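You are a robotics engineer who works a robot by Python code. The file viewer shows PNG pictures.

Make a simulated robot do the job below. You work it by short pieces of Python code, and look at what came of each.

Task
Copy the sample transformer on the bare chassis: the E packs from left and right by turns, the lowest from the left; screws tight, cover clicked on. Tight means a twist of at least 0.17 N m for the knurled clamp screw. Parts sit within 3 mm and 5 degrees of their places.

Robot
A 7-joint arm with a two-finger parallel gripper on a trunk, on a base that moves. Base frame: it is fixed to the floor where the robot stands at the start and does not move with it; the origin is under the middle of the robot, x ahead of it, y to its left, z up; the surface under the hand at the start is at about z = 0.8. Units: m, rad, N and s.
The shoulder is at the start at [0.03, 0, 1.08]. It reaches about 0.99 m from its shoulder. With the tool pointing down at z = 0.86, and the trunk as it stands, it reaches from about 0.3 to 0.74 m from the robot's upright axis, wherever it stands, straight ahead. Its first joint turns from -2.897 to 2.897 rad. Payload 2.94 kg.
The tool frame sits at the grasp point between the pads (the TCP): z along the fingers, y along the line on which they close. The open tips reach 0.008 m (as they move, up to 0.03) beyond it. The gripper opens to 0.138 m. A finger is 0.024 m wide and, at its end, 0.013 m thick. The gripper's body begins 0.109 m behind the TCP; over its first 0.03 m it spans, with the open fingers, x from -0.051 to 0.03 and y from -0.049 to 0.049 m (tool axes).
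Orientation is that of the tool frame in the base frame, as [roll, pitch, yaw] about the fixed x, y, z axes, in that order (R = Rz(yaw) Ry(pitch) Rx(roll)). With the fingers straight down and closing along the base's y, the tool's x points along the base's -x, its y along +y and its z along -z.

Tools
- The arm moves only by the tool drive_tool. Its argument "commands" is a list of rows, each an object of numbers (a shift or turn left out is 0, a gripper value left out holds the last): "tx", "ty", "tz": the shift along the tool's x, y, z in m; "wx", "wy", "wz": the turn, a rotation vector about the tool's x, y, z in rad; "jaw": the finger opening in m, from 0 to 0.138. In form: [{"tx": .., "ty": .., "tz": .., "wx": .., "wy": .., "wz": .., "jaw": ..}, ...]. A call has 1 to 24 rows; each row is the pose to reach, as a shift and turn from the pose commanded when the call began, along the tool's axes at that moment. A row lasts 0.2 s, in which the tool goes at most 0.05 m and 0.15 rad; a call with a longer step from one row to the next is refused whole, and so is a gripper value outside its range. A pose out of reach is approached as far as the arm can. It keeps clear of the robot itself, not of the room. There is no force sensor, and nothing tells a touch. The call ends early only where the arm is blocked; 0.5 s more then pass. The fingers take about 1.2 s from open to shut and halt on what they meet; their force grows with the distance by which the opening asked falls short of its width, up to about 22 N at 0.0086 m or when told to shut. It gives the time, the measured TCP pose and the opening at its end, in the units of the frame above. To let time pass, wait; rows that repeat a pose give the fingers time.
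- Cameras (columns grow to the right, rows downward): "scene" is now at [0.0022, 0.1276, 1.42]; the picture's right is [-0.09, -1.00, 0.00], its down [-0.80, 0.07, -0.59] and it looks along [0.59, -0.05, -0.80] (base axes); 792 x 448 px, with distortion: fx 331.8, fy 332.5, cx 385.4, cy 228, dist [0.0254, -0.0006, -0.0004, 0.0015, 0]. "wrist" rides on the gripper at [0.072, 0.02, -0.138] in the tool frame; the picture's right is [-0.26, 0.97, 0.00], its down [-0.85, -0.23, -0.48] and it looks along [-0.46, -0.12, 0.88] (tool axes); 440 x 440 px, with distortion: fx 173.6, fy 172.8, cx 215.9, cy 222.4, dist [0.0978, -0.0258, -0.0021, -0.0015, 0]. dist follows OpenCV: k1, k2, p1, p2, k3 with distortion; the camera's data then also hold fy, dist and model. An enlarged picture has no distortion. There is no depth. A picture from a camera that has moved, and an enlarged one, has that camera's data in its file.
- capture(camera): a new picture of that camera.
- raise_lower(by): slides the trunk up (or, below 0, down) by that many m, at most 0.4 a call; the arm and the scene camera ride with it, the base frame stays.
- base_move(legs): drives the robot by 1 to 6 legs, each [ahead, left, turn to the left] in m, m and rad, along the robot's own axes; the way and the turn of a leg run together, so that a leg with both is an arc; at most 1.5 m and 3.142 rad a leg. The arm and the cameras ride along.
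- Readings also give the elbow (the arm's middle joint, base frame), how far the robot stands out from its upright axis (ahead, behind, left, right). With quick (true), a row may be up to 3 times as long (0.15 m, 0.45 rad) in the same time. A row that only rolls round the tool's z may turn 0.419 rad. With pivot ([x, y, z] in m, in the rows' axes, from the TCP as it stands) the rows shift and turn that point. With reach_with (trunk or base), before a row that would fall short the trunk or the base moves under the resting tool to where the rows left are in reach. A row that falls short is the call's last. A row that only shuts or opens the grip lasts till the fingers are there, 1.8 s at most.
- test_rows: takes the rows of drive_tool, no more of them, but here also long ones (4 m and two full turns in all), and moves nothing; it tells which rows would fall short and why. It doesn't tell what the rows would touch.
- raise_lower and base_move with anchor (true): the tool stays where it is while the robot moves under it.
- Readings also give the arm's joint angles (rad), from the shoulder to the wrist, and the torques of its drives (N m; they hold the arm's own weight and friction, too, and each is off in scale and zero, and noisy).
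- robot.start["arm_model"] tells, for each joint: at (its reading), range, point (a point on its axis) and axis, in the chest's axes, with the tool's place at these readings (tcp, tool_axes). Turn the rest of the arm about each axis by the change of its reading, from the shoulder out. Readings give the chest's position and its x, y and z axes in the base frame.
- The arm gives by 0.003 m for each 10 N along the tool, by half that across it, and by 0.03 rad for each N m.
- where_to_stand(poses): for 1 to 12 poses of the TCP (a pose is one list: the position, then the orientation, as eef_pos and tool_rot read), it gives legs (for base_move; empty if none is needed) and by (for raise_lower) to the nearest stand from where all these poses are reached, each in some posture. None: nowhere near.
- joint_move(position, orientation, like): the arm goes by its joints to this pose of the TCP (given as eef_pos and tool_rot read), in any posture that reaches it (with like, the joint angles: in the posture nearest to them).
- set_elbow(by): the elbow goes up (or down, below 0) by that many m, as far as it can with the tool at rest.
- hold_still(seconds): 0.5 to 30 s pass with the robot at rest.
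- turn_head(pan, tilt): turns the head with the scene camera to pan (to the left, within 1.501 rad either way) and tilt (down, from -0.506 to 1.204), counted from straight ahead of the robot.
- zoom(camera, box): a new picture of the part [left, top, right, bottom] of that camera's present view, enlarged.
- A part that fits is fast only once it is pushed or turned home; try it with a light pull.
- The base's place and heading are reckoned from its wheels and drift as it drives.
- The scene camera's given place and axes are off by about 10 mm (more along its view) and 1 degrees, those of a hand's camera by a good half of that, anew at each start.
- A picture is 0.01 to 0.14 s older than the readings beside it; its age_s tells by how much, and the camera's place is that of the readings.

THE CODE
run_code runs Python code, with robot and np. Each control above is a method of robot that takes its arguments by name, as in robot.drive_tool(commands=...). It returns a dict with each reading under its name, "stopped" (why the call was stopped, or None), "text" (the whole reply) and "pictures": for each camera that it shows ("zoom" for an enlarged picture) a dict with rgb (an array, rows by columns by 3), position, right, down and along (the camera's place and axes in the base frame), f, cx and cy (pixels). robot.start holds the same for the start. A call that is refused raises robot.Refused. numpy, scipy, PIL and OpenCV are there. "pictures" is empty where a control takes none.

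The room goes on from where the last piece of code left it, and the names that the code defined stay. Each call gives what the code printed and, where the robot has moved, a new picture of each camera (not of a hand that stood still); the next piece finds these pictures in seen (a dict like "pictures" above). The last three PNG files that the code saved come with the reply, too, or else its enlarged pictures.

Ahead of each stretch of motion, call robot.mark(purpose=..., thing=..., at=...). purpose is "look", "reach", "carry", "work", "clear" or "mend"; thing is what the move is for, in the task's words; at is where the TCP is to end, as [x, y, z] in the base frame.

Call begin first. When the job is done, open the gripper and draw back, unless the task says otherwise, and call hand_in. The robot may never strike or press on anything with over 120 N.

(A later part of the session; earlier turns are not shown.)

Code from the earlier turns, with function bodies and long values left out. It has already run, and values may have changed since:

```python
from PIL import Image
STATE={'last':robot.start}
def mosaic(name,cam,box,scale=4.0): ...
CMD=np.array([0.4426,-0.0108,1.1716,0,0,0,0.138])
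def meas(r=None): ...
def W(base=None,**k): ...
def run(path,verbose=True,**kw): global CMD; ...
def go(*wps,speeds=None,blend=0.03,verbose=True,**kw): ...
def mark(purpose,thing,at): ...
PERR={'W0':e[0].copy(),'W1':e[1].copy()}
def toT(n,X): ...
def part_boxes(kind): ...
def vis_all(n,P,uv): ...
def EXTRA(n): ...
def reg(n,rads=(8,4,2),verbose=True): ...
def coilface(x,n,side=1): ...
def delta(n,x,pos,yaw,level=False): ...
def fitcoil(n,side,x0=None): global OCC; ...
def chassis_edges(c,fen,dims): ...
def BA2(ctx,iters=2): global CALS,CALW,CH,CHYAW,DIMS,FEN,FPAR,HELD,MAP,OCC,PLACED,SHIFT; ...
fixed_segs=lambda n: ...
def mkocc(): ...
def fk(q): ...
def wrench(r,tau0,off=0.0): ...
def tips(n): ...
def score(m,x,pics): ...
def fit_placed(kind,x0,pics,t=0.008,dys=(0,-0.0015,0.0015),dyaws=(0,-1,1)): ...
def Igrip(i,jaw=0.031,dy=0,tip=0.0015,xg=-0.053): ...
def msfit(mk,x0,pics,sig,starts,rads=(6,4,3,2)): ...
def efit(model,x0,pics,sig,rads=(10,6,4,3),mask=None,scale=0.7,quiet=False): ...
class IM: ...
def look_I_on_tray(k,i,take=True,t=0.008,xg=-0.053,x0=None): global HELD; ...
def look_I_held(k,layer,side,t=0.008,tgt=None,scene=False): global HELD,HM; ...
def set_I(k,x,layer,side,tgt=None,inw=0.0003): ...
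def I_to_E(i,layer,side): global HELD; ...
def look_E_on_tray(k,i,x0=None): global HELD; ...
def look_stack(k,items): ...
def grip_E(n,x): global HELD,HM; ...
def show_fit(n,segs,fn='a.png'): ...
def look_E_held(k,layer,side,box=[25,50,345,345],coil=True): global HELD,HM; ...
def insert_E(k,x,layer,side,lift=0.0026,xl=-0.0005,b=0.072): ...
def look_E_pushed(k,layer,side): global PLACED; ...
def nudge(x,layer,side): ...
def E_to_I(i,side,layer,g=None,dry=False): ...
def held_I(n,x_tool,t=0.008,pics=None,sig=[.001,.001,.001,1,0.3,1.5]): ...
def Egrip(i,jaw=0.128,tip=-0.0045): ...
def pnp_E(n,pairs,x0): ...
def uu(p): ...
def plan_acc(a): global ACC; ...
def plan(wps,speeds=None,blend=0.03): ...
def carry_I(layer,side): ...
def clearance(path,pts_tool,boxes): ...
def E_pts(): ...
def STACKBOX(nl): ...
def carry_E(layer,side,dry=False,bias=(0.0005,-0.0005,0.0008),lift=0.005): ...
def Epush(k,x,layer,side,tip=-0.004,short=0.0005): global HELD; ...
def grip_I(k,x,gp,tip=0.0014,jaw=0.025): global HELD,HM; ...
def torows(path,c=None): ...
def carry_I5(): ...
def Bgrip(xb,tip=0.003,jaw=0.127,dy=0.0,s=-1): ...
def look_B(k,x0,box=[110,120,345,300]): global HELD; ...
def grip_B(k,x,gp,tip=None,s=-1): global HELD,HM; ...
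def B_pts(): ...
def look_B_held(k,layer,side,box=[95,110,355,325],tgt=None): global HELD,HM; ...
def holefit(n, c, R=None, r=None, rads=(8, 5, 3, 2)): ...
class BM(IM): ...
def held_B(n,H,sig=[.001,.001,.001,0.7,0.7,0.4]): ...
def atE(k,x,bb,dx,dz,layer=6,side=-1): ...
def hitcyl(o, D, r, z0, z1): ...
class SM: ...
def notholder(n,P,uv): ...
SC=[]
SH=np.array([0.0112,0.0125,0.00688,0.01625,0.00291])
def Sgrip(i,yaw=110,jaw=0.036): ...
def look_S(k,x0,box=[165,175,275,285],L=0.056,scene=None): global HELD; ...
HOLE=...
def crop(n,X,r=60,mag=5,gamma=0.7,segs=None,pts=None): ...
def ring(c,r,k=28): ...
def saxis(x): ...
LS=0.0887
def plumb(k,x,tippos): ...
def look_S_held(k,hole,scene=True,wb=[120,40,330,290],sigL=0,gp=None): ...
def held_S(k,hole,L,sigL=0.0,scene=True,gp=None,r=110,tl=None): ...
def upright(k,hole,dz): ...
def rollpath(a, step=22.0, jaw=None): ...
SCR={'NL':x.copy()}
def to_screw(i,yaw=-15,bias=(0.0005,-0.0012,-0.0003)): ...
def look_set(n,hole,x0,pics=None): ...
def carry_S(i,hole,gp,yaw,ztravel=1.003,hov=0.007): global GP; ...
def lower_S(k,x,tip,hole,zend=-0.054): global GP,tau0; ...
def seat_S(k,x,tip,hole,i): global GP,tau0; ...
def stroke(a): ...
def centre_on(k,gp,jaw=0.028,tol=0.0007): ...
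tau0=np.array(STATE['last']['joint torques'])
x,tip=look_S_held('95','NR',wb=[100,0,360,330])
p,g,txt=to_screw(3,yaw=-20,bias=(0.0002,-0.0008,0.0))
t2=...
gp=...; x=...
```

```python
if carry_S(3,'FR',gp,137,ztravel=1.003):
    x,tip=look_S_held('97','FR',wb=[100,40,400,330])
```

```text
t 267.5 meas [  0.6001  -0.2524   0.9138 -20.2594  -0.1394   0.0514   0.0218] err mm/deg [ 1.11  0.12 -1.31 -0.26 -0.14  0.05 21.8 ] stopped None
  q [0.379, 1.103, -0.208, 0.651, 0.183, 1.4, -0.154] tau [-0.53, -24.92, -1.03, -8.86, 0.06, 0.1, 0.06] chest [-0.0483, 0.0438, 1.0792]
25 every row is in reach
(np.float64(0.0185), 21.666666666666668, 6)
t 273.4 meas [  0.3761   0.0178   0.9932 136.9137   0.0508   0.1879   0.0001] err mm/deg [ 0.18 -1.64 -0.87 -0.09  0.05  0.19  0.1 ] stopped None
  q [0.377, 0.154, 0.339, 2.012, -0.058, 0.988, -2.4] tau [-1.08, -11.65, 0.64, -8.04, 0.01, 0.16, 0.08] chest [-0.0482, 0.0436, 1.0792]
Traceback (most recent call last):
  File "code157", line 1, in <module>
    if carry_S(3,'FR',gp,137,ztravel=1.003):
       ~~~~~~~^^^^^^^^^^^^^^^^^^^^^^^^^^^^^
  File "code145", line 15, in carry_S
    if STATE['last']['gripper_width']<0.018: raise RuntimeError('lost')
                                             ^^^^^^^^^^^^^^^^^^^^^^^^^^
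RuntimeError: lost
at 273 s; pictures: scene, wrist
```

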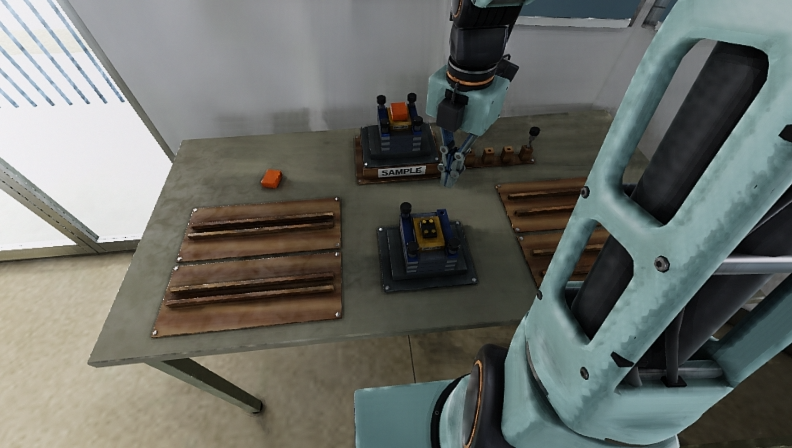

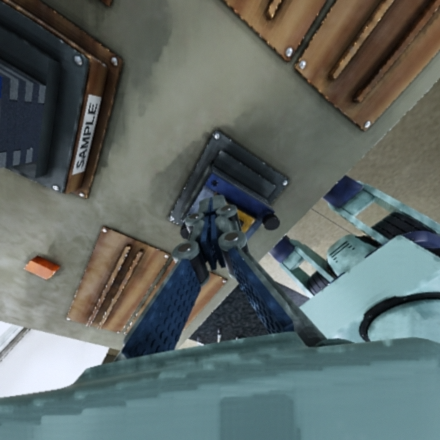

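```python
print(STATE['last']['text'][:1200])
mosaic('S97','scene',[365,175,485,300],6);reg('S97')
mosaic('S97b','scene',[470,112,560,180],6);PERR['S97b']=PERR['S97'].copy()
x0=SC[3].copy();x0[5:10]=SH
xx,m=msfit(SM,x0,['S97b'],[.002,.002,.0003,2,2,0,0,0,0,0,0],[np.r_[a,b,0,np.zeros(8)] for a in(-0.002,0,0.002) for b in(-0.002,0,0.002)]);print(np.round((xx-x0)[:3]*1e3,2),xx[3:5])
Image.fromarray(np.hstack([crop('S97b',xx[:3]-[0,0,0.035],r=110,mag=4,segs=m(xx,'S97b')),crop('S73b',xx[:3]-[0,0,0.035],r=110,mag=4,segs=m(xx,'S97b'))])).save('a.png')
```

```text
time: 273.4
eef_pos: [0.3761, 0.0178, 0.9932]
tool_rot: [3.14, 0.003, -0.752]
gripper_width: 0.0001
joint angles: [0.377, 0.154, 0.339, 2.012, -0.058, 0.988, -2.4]
joint torques: [-1.08, -11.65, 0.64, -8.04, 0.01, 0.16, 0.08]
elbow: [0.0644, 0.0214, 1.4318]
joints allow a turn about the tool's z of: [5.411, -0.698]
trunk travel left (down, up): [-0.3, 0.154]
robot x, y, heading: [-0.0504, 0.0449, -0.001]
stands out: [0.484, 0.283, 0.283, 0.283]
chest position: [-0.0482, 0.0436, 1.0792]
chest axes: [[1.0, -0.0003, -0.0001], [0.0003, 1.0, 0.0001], [0.0001, -0.0001, 1.0]]
head pan, tilt: [-0.089, 0.935]
 reg S97 [ 0.22 -0.01  0.02  0.1   0.02 -0.05] edges 196 / 216 bolts ['cFL', 'cFR', 'cNL', 'cNR'] [-0.2 -0.  -0.2  0.6 -0.1  0.2 -0.2  0.3]
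  score 89 of 98
[-1.15  0.85  0.03] [-0.5681 -0.8566]
at 273 s; pictures: a.png
```

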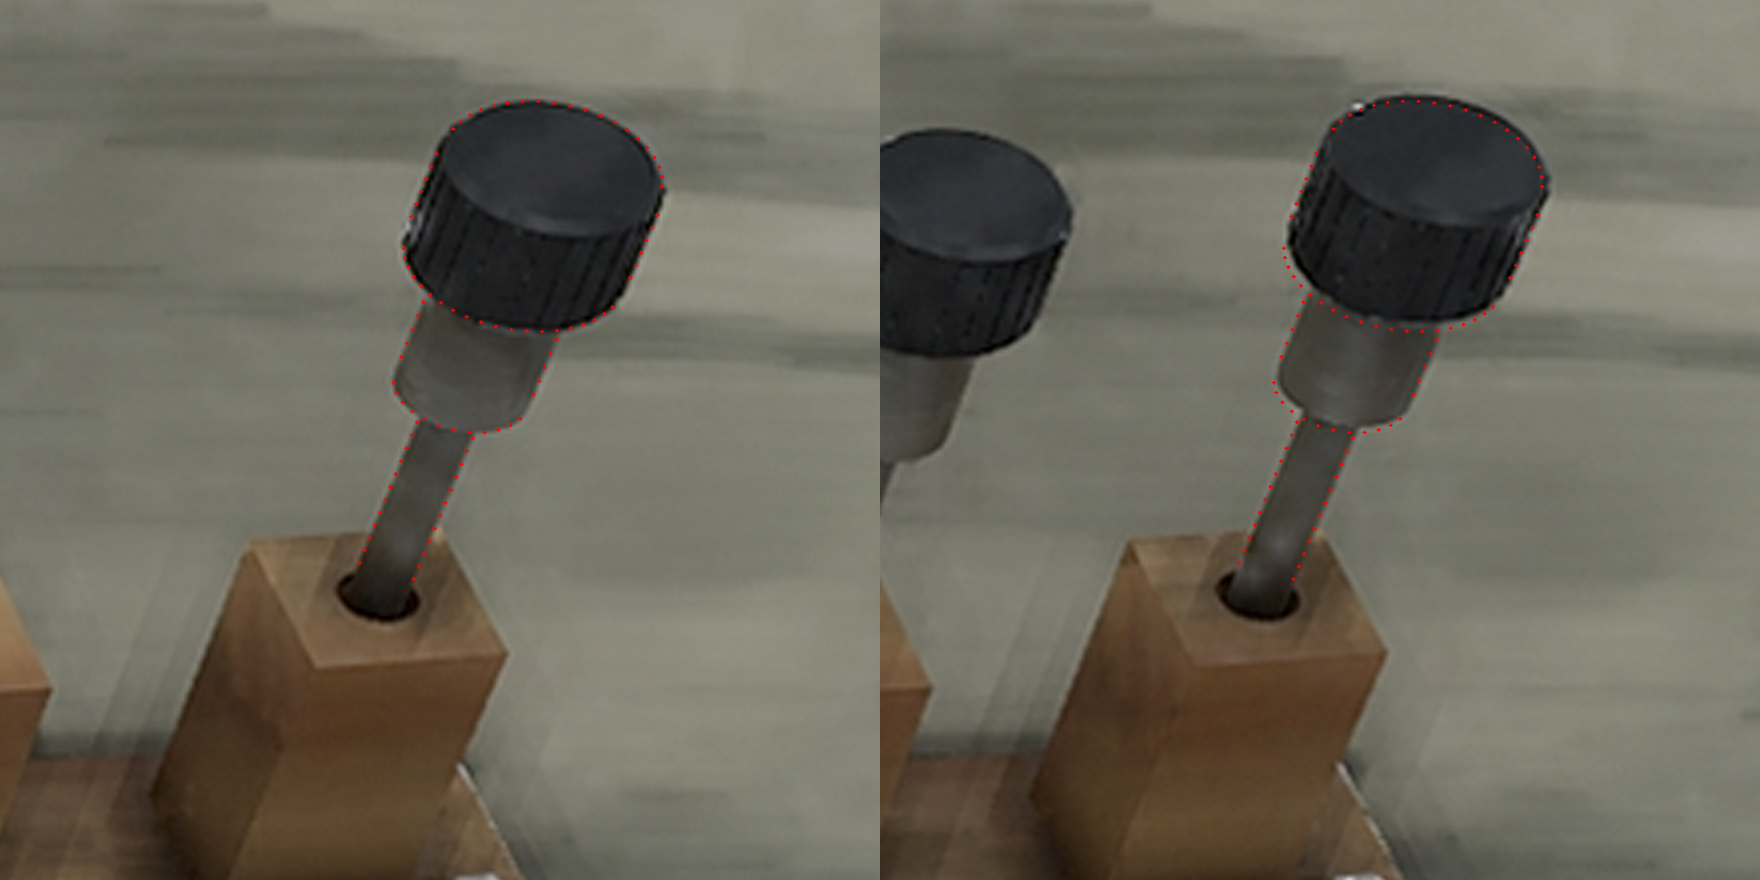

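```python
SC[3][:3]=xx[:3]
g=Sgrip(3,yaw=112,jaw=0.034)-np.array([0.0007,-0.0006,-0.0003,0,0,0,0])
wps=[W(g,z=0.962,dyaw=2),g];sp=[0.047,0.014];bl=[0.025]
p=plan(wps,sp,bl);p[:,6]=0.034;print(len(p),robot.test_rows(commands=torows(p))['text'])
mark('mend','clamp screw 4',g);run(p)
x,gp=look_S('98',SC[3])
```

```text
13 every row is in reach
t 276.5 meas [  0.5961  -0.253    0.9154 112.1616   0.1622  -0.0943   0.0339] err mm/deg [-1.24 -1.12 -0.05  0.16  0.16 -0.09 -0.1 ] stopped None
  q [0.501, 1.08, 0.147, 0.686, -0.127, 1.382, -2.363] tau [-0.42, -25.4, 0.82, -8.79, 0.05, -0.04, 0.09] chest [-0.0483, 0.0438, 1.0792]
 reg W98 [0. 0. 0. 0. 0. 0.] edges 0 / 0 bolts [] []
 true-cmd [-0.19 -0.8   0.09  0.08  0.21 -0.1  -0.1 ]
  score 46 of 66
 head top in tool mm [ 0.92 -2.37 18.27] depth 11.11 vs map [ 1.68 -0.09  0.5 ] tilt [ 0.06 -0.03]
at 276 s; pictures: scene, wrist, a.png
```

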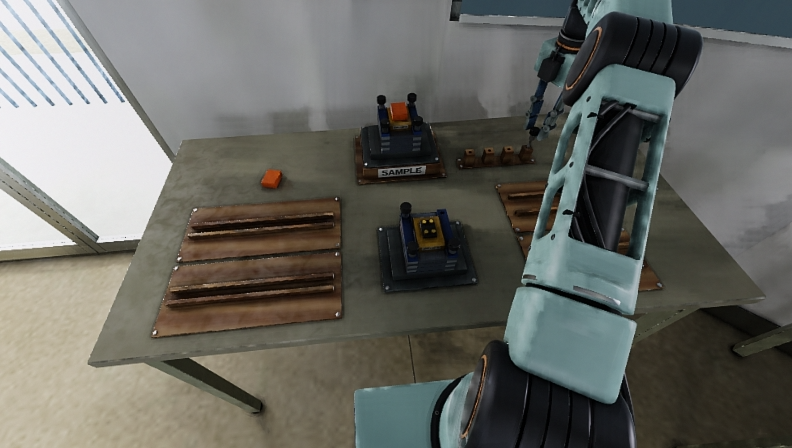

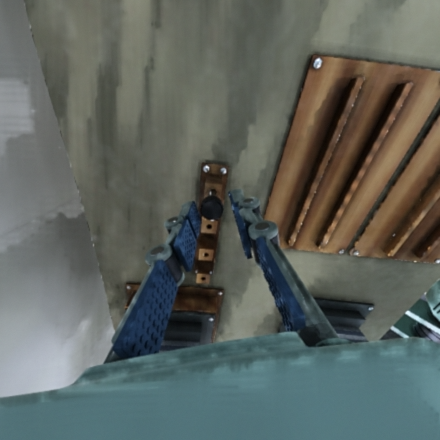

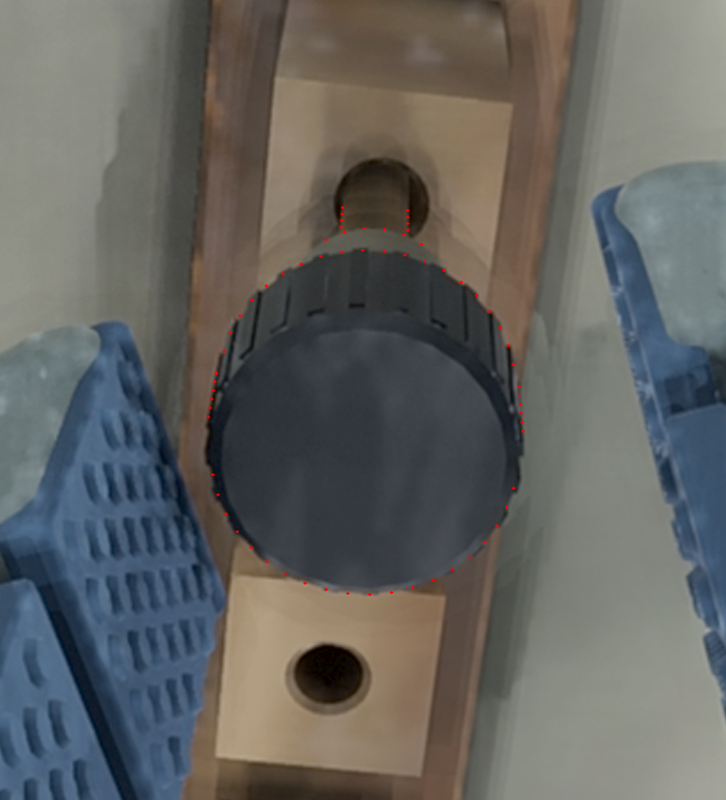

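```python
gp=centre_on('98',gp,jaw=0.029)
x,gp=look_S('99',x)
if np.hypot(gp[0],gp[1])<0.0012:
    run([W(jaw=0.0)]);tau0=np.array(STATE['last']['joint torques'])
    mark('carry','clamp screw 4',W(p=HOLE['FR']+[0,0,0.051]))
    go(W(dz=0.046),speeds=0.008)
    print('wrench',np.round(wrench(STATE['last'],tau0),2))
```

```text
reg W99 [0. 0. 0. 0. 0. 0.] edges 0 / 0 bolts [] []
 true-cmd [-1.23 -0.84  0.51  0.13  0.18 -0.08 -0.2 ]
  score 47 of 66
 head top in tool mm [ 0.48  0.25 18.71] depth 10.67 vs map [-1.09 -0.59 -0.02] tilt [-0.1   0.05]
t 277.7 meas [  0.5981  -0.2538   0.9156 112.1616   0.1622  -0.0943   0.0221] err mm/deg [-1.78 -1.97  0.15  0.16  0.16 -0.09 22.1 ] stopped None
  q [0.496, 1.093, 0.147, 0.66, -0.129, 1.395, -2.361] tau [-0.52, -24.82, 0.82, -8.93, 0.06, 0.03, 0.05] chest [-0.0483, 0.0437, 1.0792]
t 279.5 meas [  0.6005  -0.2538   0.9632 112.1616   0.1838  -0.1474   0.0221] err mm/deg [ 0.62 -1.97  1.75  0.16  0.18 -0.15 22.1 ] stopped None
  q [0.487, 1.1, 0.148, 0.515, -0.129, 1.532, -2.37] tau [-0.89, -24.53, 0.66, -9.13, 0.05, 0.13, 0.05] chest [-0.0484, 0.0438, 1.0792]
wrench [ 6.71 -2.72  1.31  0.76  1.92  0.01]
at 279 s; pictures: scene, wrist, a.png
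```

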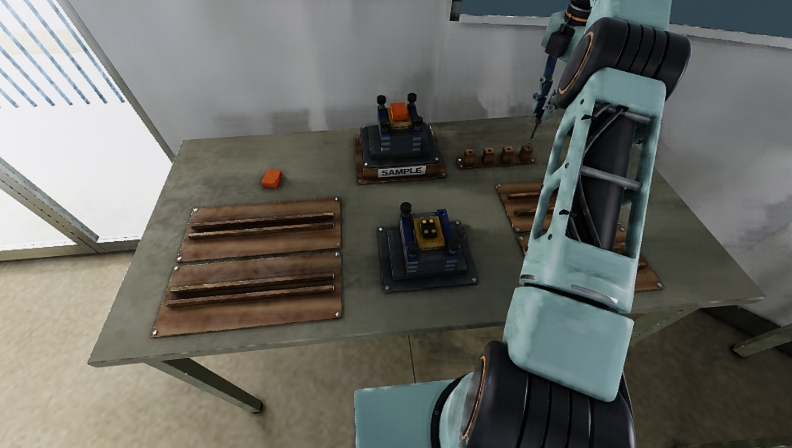

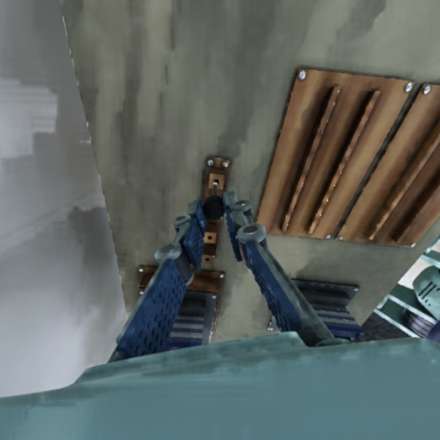

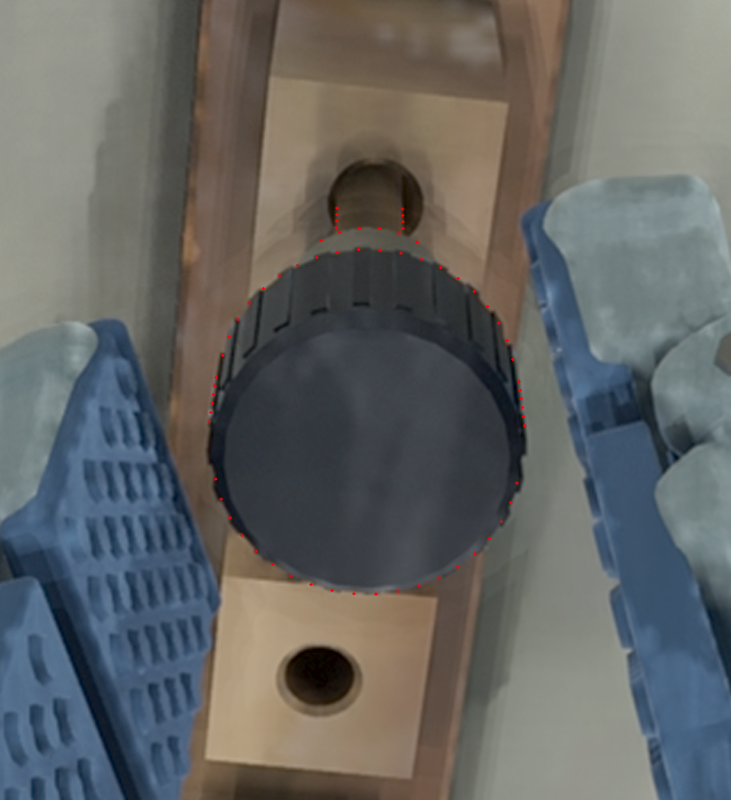

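```python
GP=np.array([gp[0],0,gp[2]])
hv=W(p=HOLE['FR']+[0,0,0.007+LS+GP[2]],yaw=137,tx=0,ty=0);c=CMD.copy()
mid=W(p=c[:3]*0.65+hv[:3]*0.35,yaw=120);mid[2]=1.003
wps=[mid,W(hv,z=1.003,dyaw=-1),hv];sp=[0.03,0.032,0.012];bl=[0.04,0.008]
p=plan(wps,sp,bl);print(len(p),robot.test_rows(commands=torows(p))['text']);run(p)
if STATE['last']['gripper_width']<0.018: raise RuntimeError('lost')
x,tip=look_S_held('100','FR',wb=[100,40,400,330])
```

```text
15 every row is in reach
t 282.8 meas [  0.3768   0.0208   0.995  137.0858   0.0473   0.269    0.0221] err mm/deg [ 0.88  1.36 -0.45  0.09  0.05  0.27 22.1 ] stopped None
  q [0.342, 0.152, 0.309, 2.004, -0.056, 0.998, -2.396] tau [-0.33, -10.57, 0.31, -7.96, 0.0, -0.01, 0.09] chest [-0.0487, 0.0443, 1.0789]
 reg W100 [-0.13 -0.88  0.67 -0.34  0.3  -1.56] edges 85 / 108 bolts ['cFR', 'cNR', 'eFR', 'sNR', 'i3', 'i5', 'eNR2', 'i8'] [ 0.6  1.2  0.6  0.1 -0.  -0.1 -0.9 -1.3  0.2  0.6  0.2  0.3  0.2  0.  -0.4  0.6]
 true-cmd [ 1.01  0.98  0.78 -0.07  0.01  0.29 22.1 ]
 reg S100 [ 0.23 -0.01  0.01  0.04  0.09  0.01] edges 196 / 215 bolts ['cFL', 'cFR', 'cNL', 'cNR'] [-0.1  0.2 -0.3  0.6  0.2  0.1 -0.1  0.3]
  score 150 of 195
 head off [ 1.06  1.01 95.52] at mouth [0.03 0.59] tip off [0.11 0.62 6.82] tilt [-0.25  0.61] L 88.7 gap 66.77
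 head in tool [ 0.09 -0.12 19.67] tip in tool [ -0.01   0.51 108.37]
at 283 s; pictures: scene, wrist, a.png
```

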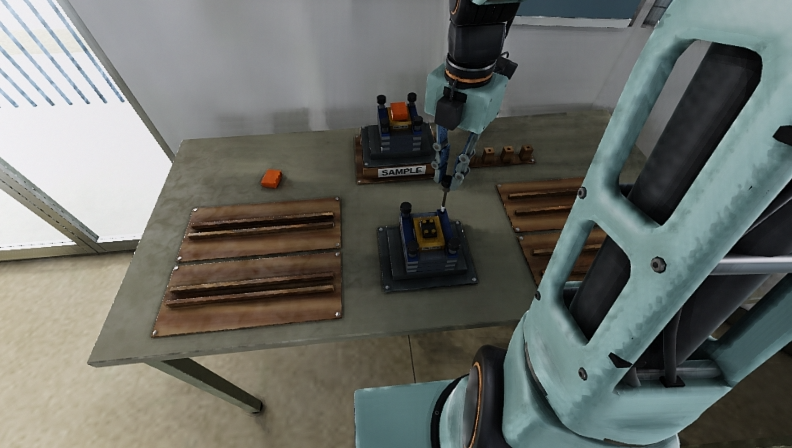

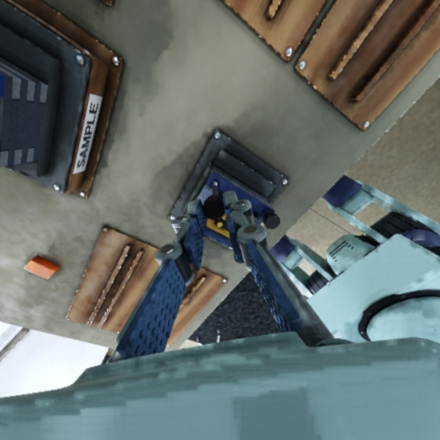

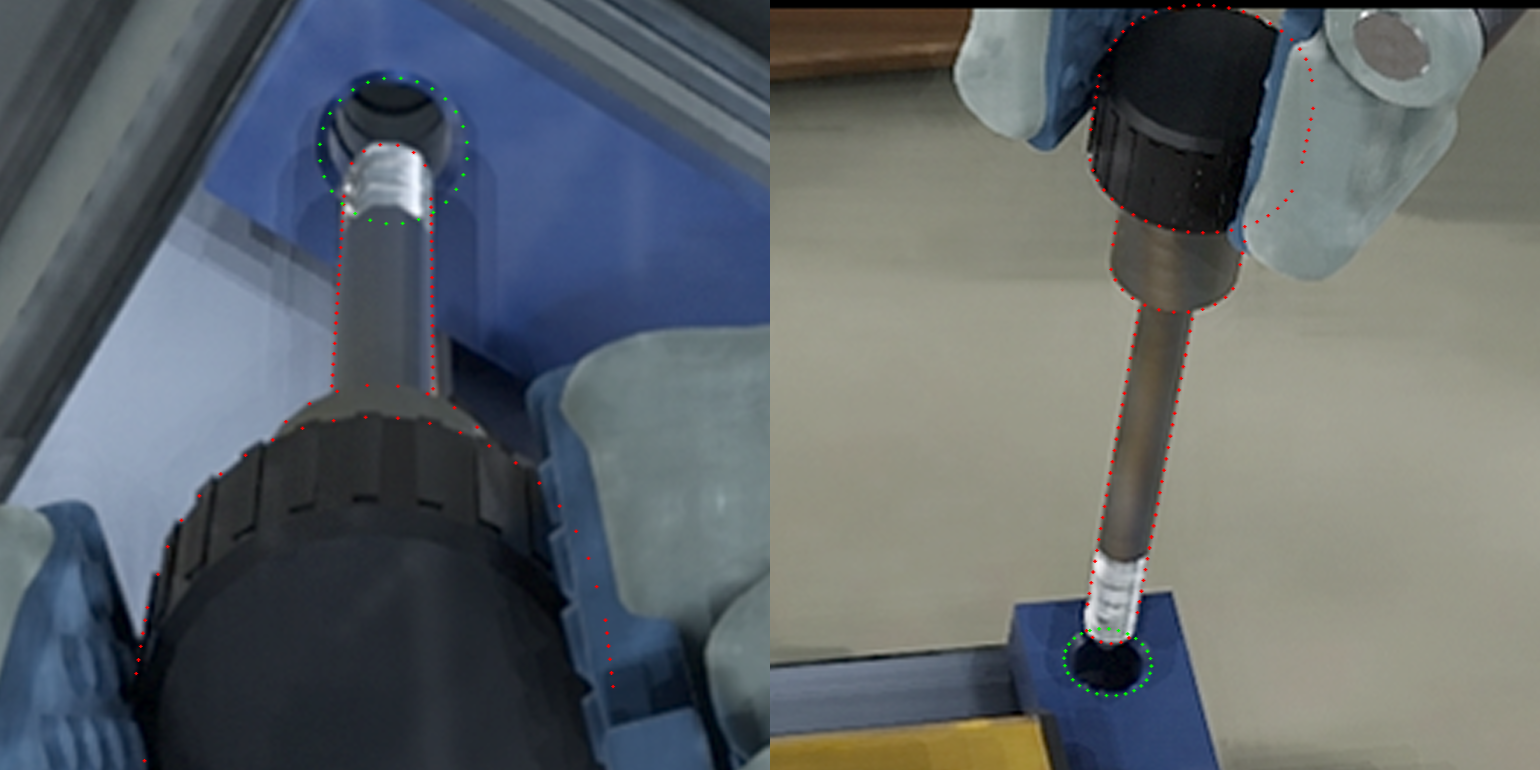

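```python
GP=toT('W100',x[:3]);tau0=np.array(STATE['last']['joint torques'])
c0=plumb('100',x,HOLE['FR']+[0.0003,0.0003,0.0])
go(W(c0,dz=0.002),W(c0,dz=-0.004),W(c0,dz=-0.054),speeds=[0.003,0.004,0.008],blend=0.0005)
print('wrench',np.round(wrench(STATE['last'],tau0),2))
x,tip=look_S_held('101','FR',wb=[100,40,400,330])
```

```text
t 285.2 meas [  0.3744   0.0185   0.9343 137.0296   0.1259  -0.5871   0.0221] err mm/deg [-0.55 -0.14 -0.33  0.03 -0.12  0.03 22.1 ] stopped None
  q [0.333, 0.237, 0.297, 2.101, -0.091, 0.806, -2.372] tau [-0.59, -12.26, 0.18, -6.89, -0.04, 0.03, 0.06] chest [-0.0485, 0.0443, 1.0789]
wrench [-7.41  0.49  2.07 -0.17 -1.97  0.02]
 reg W101 [ 0.53 -0.51 -0.06  0.41  0.37 -0.8 ] edges 79 / 79 bolts ['cFL', 'cFR', 'cNR', 'i5', 'eNR2'] [ 0.2  0.8  0.5  0.9 -0.   0.1 -0.   0.6 -0.6  0.2]
 true-cmd [ 0.29  0.31  0.27 -0.06 -0.07  0.09 22.1 ]
 reg S101 [ 0.24 -0.05  0.03  0.    0.06 -0.04] edges 197 / 215 bolts ['cFL', 'cFR', 'cNL', 'cNR'] [-0.2  0.2 -0.3  0.7 -0.1  0.2 -0.1  0.3]
  score 70 of 95
 head off [-0.32 -0.5  34.24] at mouth [-0.33  0.01] tip off [ -0.35   0.83 -54.45] tilt [0.86 0.02] L 88.7 gap 5.49
 head in tool [ 0.18 -0.06 19.62] tip in tool [ -1.15  -0.26 108.31]
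at 285 s; pictures: scene, wrist, a.png
```

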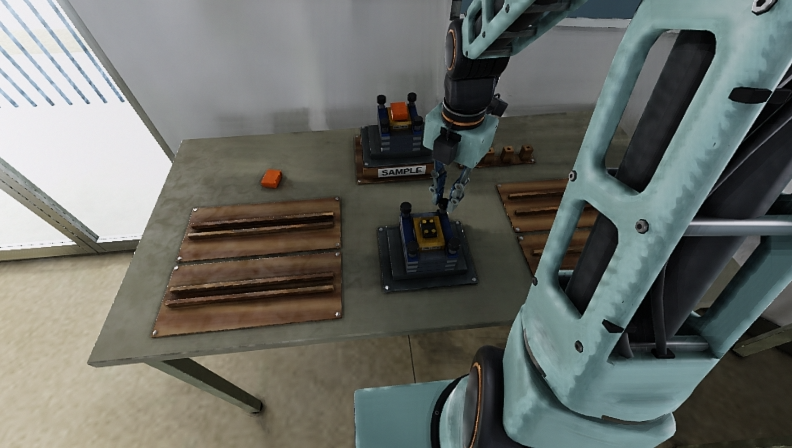

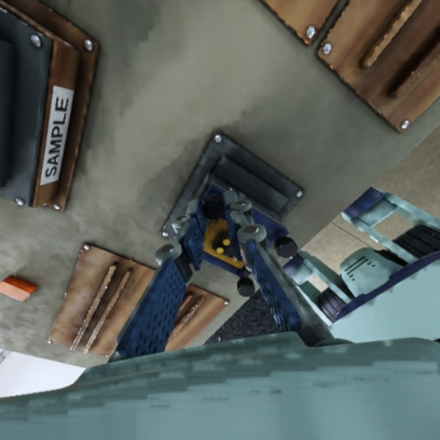

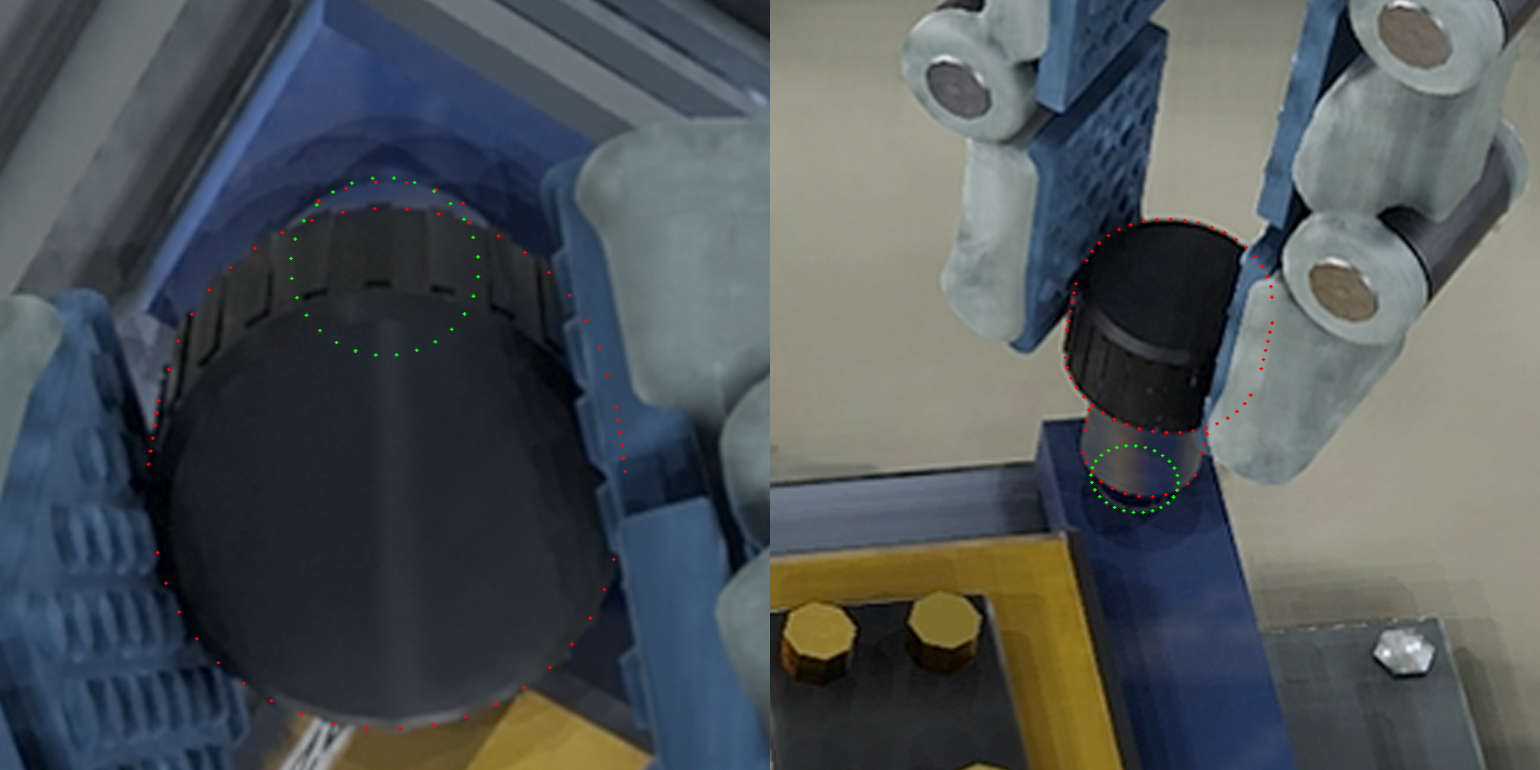

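```python
t_=tip.copy();t_[:2]=x[:2]
seat_S('101',x,t_,'FR',4)
x,tip=look_S_held('102','FR',wb=[100,40,400,330])
```

```text
t 286.1 meas [  0.3752   0.0188   0.9328 137.0275   0.3878   0.0302   0.0221] err mm/deg [-0.26 -0.4   1.96  0.03  0.32  0.12 22.1 ] stopped None
  q [0.332, 0.251, 0.297, 2.089, -0.091, 0.817, -2.374] tau [0.59, -10.09, -0.08, -6.88, -0.42, -0.52, 0.06] chest [-0.0491, 0.0445, 1.079]
wrench [ 4.4  -1.96 -5.76  0.05  0.64  0.01]
 reg W102 [ 0.16 -0.41  0.05 -0.4   0.04 -0.65] edges 86 / 91 bolts ['cFL', 'cFR', 'cNR', 'eNR2'] [ 0.1  0.7  0.6  1.1  0.1  0.2 -0.8 -0.5]
 true-cmd [ 0.25  0.27  2.34  0.01  0.31  0.11 22.1 ]
 reg S102 [ 0.2   0.01  0.04  0.1   0.08 -0.02] edges 197 / 215 bolts ['cFL', 'cFR', 'cNL', 'cNR'] [-0.1  0.1 -0.4  0.7  0.1  0.1 -0.1  0.6]
  score 73 of 97
 head off [-0.19  0.28 32.29] at mouth [-0.21  0.11] tip off [ -0.23  -0.2  -56.41] tilt [-0.31  0.03] L 88.7 gap 3.54
 head in tool [-0.06 -0.1  19.85] tip in tool [  0.66   0.69 108.55]
at 286 s; pictures: scene, wrist, a.png
```

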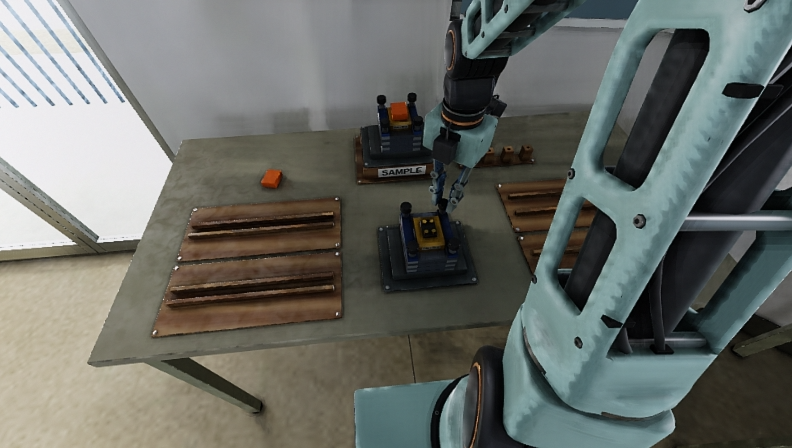

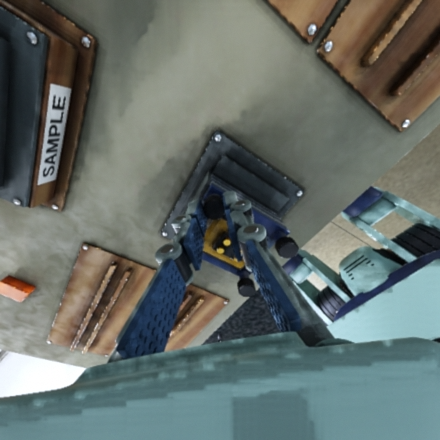

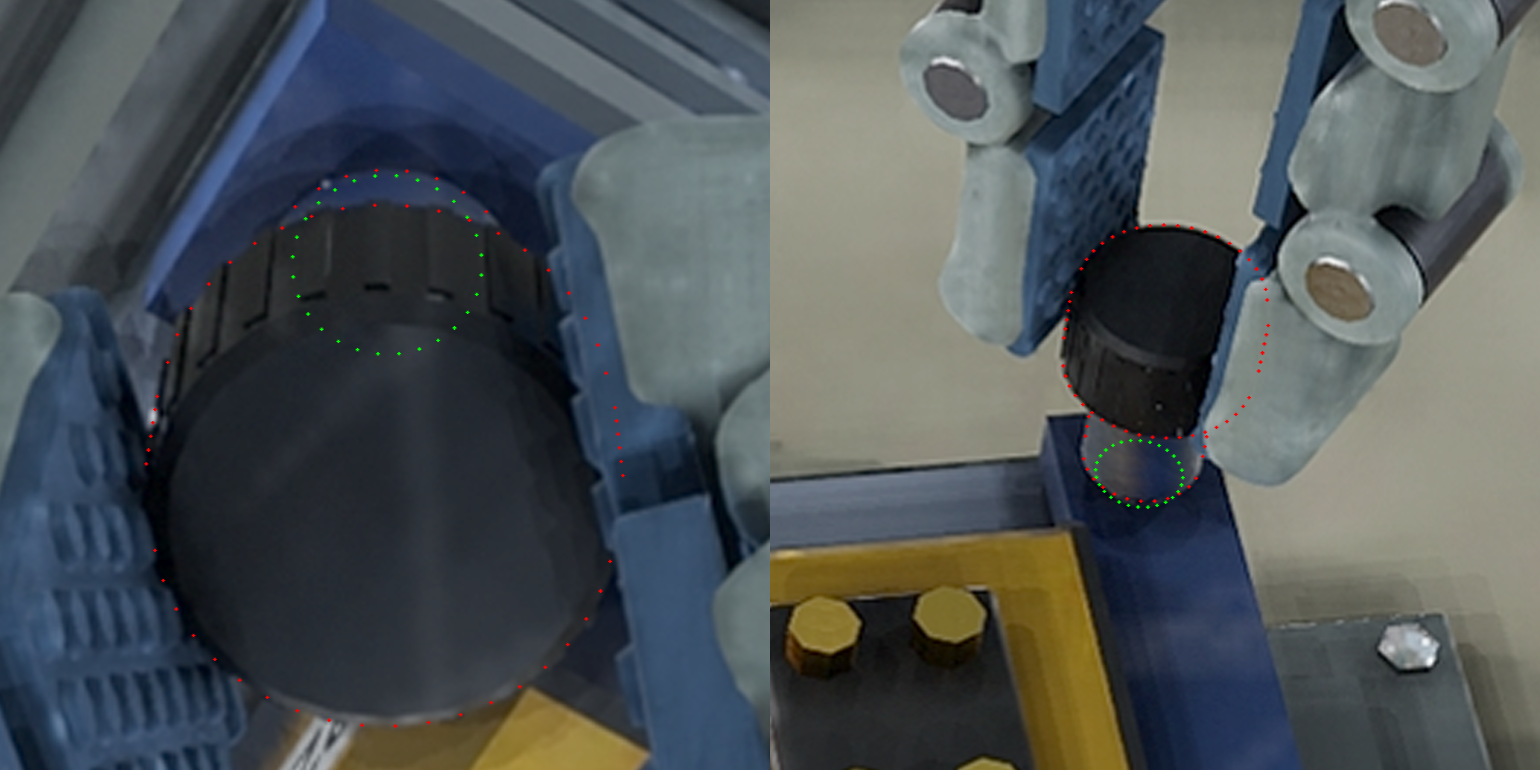

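```python
TURN={'NL':300,'FL':316,'NR':290,'FR':0}
def tw(n=12):
    return float(np.mean([robot.capture(camera='wrist')['joint torques'][6] for _ in range(n)])) if 'joint torques' in robot.capture(camera='wrist') else STATE['last']['joint torques'][6]
def turn(hole,a):
    r=stroke(-a);TURN[hole]+=a;print('  ',hole,'turned',TURN[hole],'tau7',r['joint torques'][6],'yaw err',round(meas(r)[3]-CMD[3],2),'width',r['gripper_width'],'z',r['eef_pos'][2]);return r
def regrip(a,dz=-0.0008):
    run([W(jaw=0.030)],verbose=False);run(rollpath(a),verbose=False);run([W(dz=dz,jaw=0.0)] if abs(dz)<1e-9 else [W(dz=dz),W(dz=dz,jaw=0.0)],verbose=False)
    if STATE['last']['gripper_width']<0.018: raise RuntimeError('no grip')
print(robot.capture(camera='wrist').keys())
GP=toT('W102',x[:3])
turn('FR',288)
x,tip=look_S_held('103','FR',wb=[100,40,400,330])
```

```text
dict_keys(['stopped', 'text', 'taken', 'pictures'])
t 289.4 meas [   0.3754    0.0192    0.9318 -151.2947    0.3086    0.1037    0.0221] err mm/deg [-0.06 -0.    0.96 -0.29  0.24  0.19 22.1 ] stopped None
  q [-0.363, 0.269, -0.483, 2.091, 0.176, 0.822, 2.414] tau [0.21, -11.41, -2.52, -7.84, -0.49, -0.65, 0.05] chest [-0.0488, 0.0445, 1.0788]
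   FR turned 288 tau7 0.05 yaw err -0.29 width 0.0221 z 0.9318
 reg W103 [-0.24 -0.37  0.01  0.1   0.89  0.18] edges 111 / 140 bolts ['cFL', 'cFR', 'cNL', 'cNR', 'i1', 'i3', 'i5'] [-1.   1.2 -1.   0.6 -0.4 -0.3  0.   0.4 -0.1  0.2 -0.5  0.1  0.1  0.1]
 true-cmd [ 0.37  0.24  1.62 -0.26  0.22  0.27 22.1 ]
 reg S103 [ 0.21  0.01  0.01  0.07  0.08 -0.06] edges 193 / 212 bolts ['cFL', 'cFR', 'cNL', 'cNR'] [ 0.1  0.1 -0.4  0.7  0.1 -0.  -0.1  0.2]
  score 57 of 82
 head off [-0.25  0.17 31.63] at mouth [-0.07  0.19] tip off [  0.25   0.24 -57.07] tilt [ 0.04 -0.32] L 88.7 gap 2.88
 head in tool [-0.05 -0.1  19.79] tip in tool [  0.45   0.62 108.49]
at 289 s; pictures: scene, wrist, a.png
```

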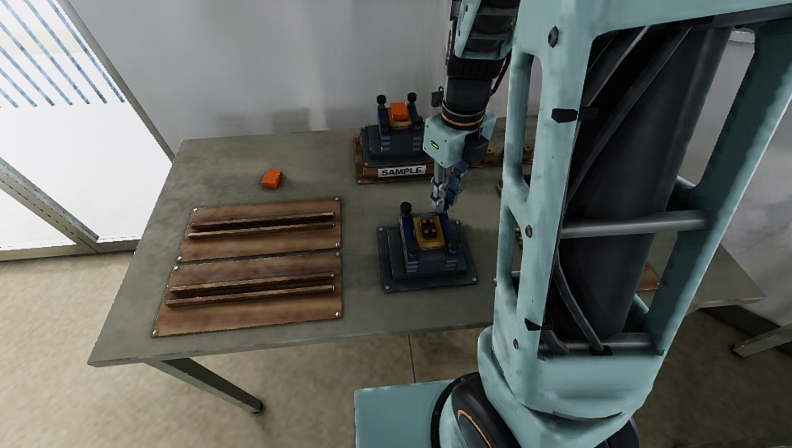

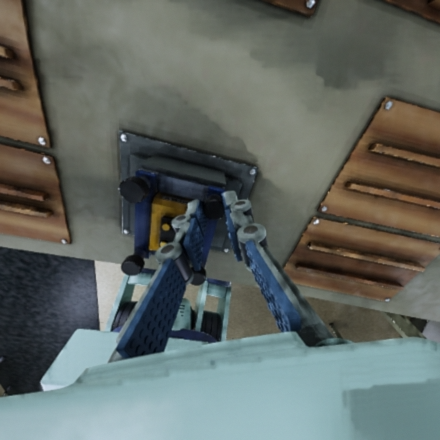

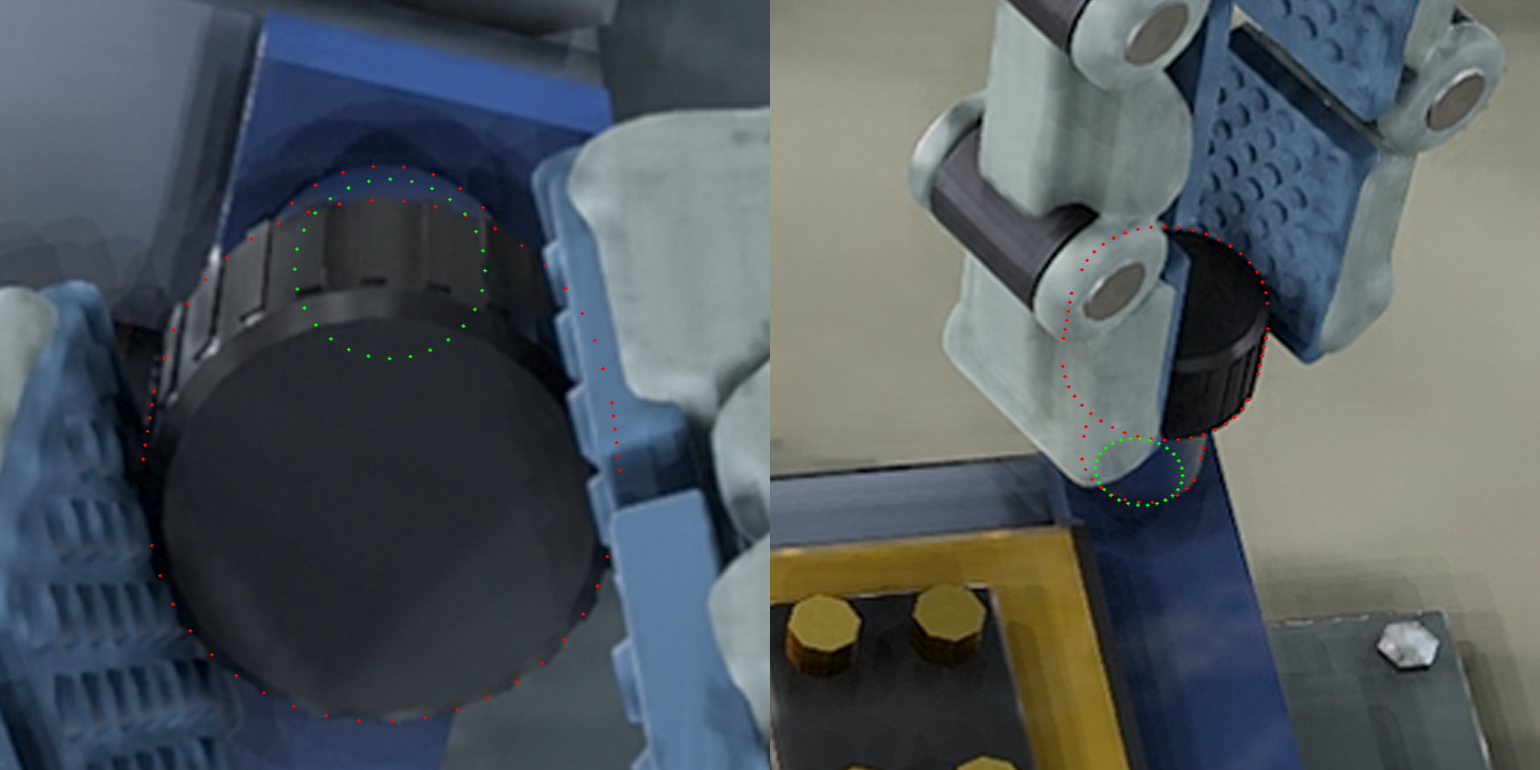

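```python
def regrip(a,dz=-0.0008):
    run([W(jaw=0.030)],verbose=False);p=rollpath(a);run(np.vstack([p,W(p[-1],dz=dz)]),verbose=False);run([W(jaw=0.0)],verbose=False)
    if STATE['last']['gripper_width']<0.018: raise RuntimeError('no grip')
    print('  regripped: width',STATE['last']['gripper_width'],'tau7',STATE['last']['joint torques'][6],'q7',STATE['last']['joint angles'][6])
def look_turn(k,hole,wb=[100,40,400,330]):
    global GP
    x,tip=look_S_held(k,hole,wb=wb,gp=GP);GP=toT('W'+k,x[:3]);return x
regrip(300,dz=-0.0005);GP=np.array([0,0,0.018])
turn('FR',304)
x=look_turn('104','FR')
```

```text
regripped: width 0.0221 tau7 0.04 q7 -2.552
t 297.7 meas [   0.3756    0.0191    0.9297 -154.9042    0.235    -0.0165    0.0217] err mm/deg [ 0.14 -0.1  -0.64  0.1   0.17  0.07 21.7 ] stopped None
  q [-0.391, 0.278, -0.513, 2.094, 0.19, 0.813, 2.466] tau [-0.12, -12.86, -1.09, -8.3, 0.05, -0.02, -0.01] chest [-0.0494, 0.0432, 1.0788]
   FR turned 592 tau7 -0.01 yaw err 0.1 width 0.0217 z 0.9297
 reg W104 [ 0.35 -0.71  0.2   0.08  1.26 -0.96] edges 111 / 126 bolts ['cFL', 'cFR', 'cNL', 'i1', 'i3', 'i5'] [-0.6  1.4 -0.6  0.5 -0.6  0.2 -0.1  0.4 -0.3  0.4  0.2  0.2]
 true-cmd [ 0.57  0.59 -0.07  0.    0.14  0.14 21.7 ]
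 reg S104 [ 0.16 -0.01  0.08  0.05  0.04 -0.03] edges 191 / 211 bolts ['cFL', 'cFR', 'cNL', 'cNR'] [-0.3  0.1 -0.3  0.8  0.1  0.2 -0.3  0.4]
  score 56 of 82
 head off [-0.31  0.25 30.8 ] at mouth [-0.13  0.21] tip off [  0.2    0.14 -57.9 ] tilt [-0.07 -0.33] L 88.7 gap 2.05
 head in tool [-0.44 -0.02 18.43] tip in tool [ -0.1    0.62 107.12]
at 298 s; pictures: scene, wrist, a.png
```

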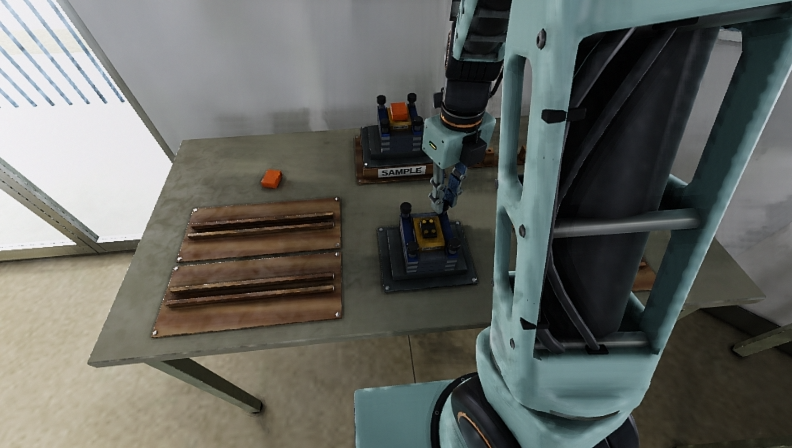

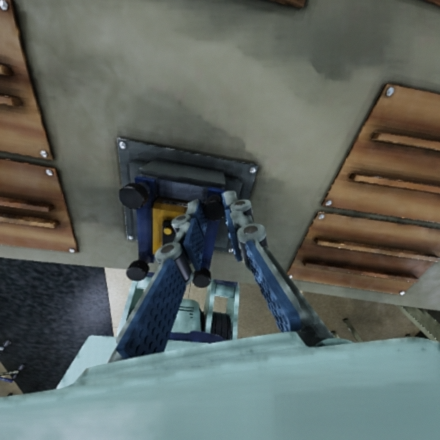

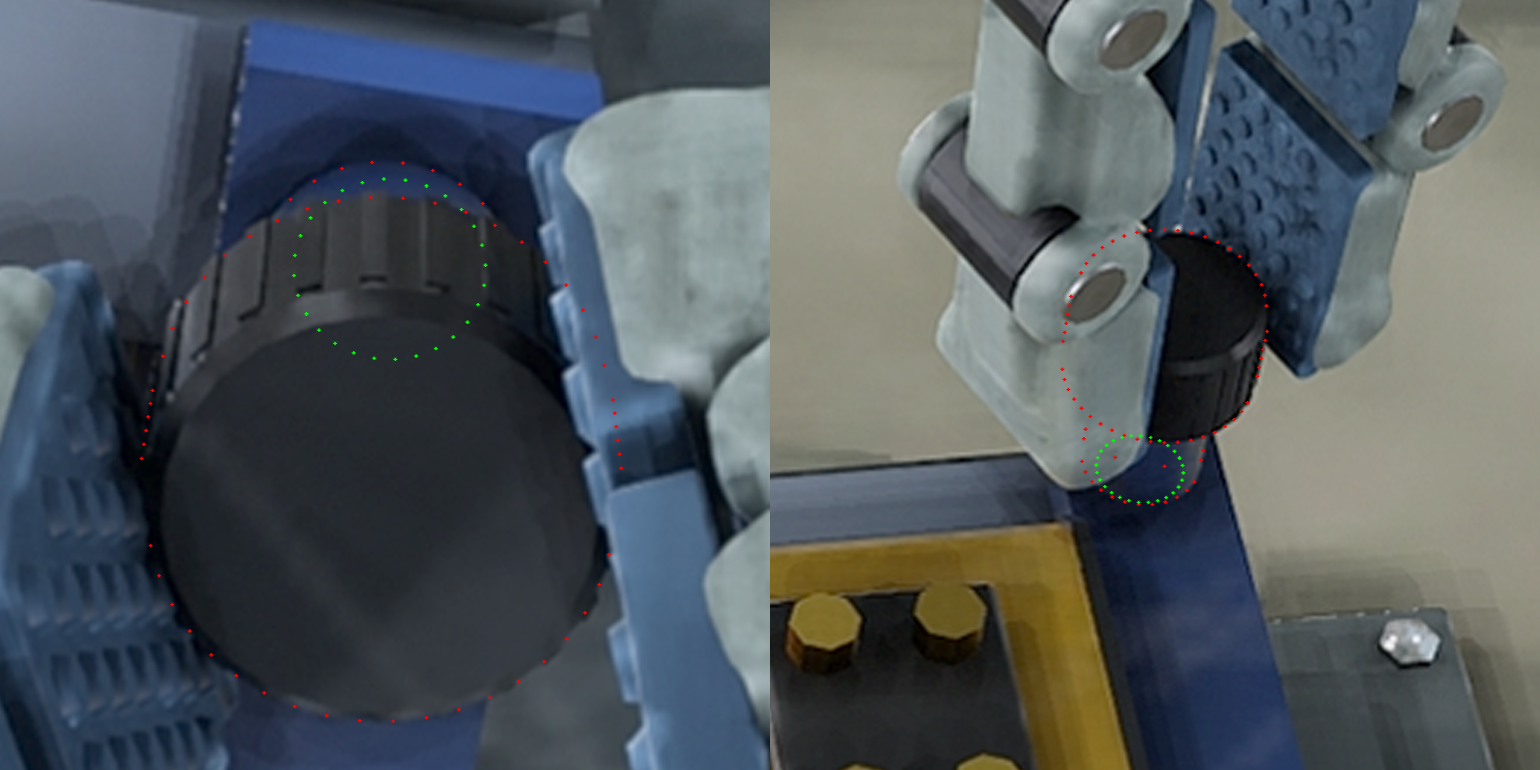

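```python
regrip(304,dz=-0.0009);r=turn('FR',304)
if r['joint torques'][6]<0.15:
    regrip(304,dz=-0.0009);r=turn('FR',304)
GP=np.array([0,0,0.0183]);x=look_turn('105','FR')
```

```text
regripped: width 0.0223 tau7 0.05 q7 -2.557
t 306.4 meas [   0.3748    0.0196    0.9283 -154.9046    0.1621    0.1392    0.0223] err mm/deg [-0.66  0.4  -1.14  0.1   0.09  0.23 22.3 ] stopped None
  q [-0.375, 0.278, -0.496, 2.096, 0.185, 0.812, 2.471] tau [-0.7, -14.36, -1.76, -8.99, -0.17, 0.0, 0.06] chest [-0.0492, 0.0433, 1.0788]
   FR turned 896 tau7 0.06 yaw err 0.1 width 0.0223 z 0.9283
  regripped: width 0.022 tau7 0.11 q7 -2.546
t 315.2 meas [   0.3765    0.0202    0.9264 -155.0763    0.0791   -0.0896    0.022 ] err mm/deg [ 1.04  1.   -2.14 -0.08  0.01 -0.   22.  ] stopped None
  q [-0.415, 0.284, -0.539, 2.096, 0.202, 0.808, 2.461] tau [0.84, -11.81, -2.51, -8.42, -0.35, -0.1, 0.1] chest [-0.0494, 0.0434, 1.0789]
   FR turned 1200 tau7 0.1 yaw err -0.08 width 0.022 z 0.9264
 reg W105 [-0.39 -0.68  0.77 -0.31  1.13 -0.61] edges 110 / 129 bolts ['cFL', 'cFR', 'cNL', 'i1', 'i3', 'i5'] [-0.7  1.4 -0.6  0.4  0.1 -0.4 -0.2  0.5 -0.   0.3  0.5  0.3]
 true-cmd [ 1.2   0.91 -0.23 -0.15 -0.03  0.06 22.  ]
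 reg S105 [ 0.2  -0.    0.04  0.07  0.09  0.  ] edges 188 / 209 bolts ['cFL', 'cFR', 'cNL', 'cNR'] [-0.1  0.2 -0.4  0.9 -0.1  0.1 -0.1  0.4]
  score 52 of 94
 head off [-0.35  0.32 28.99] at mouth [0.16 0.05] tip off [  1.22  -0.48 -59.69] tilt [-0.52 -1.01] L 88.7 gap 0.24
 head in tool [-1.16 -0.12 18.28] tip in tool [ -0.13   1.3  106.96]
at 315 s; pictures: scene, wrist, a.png
```

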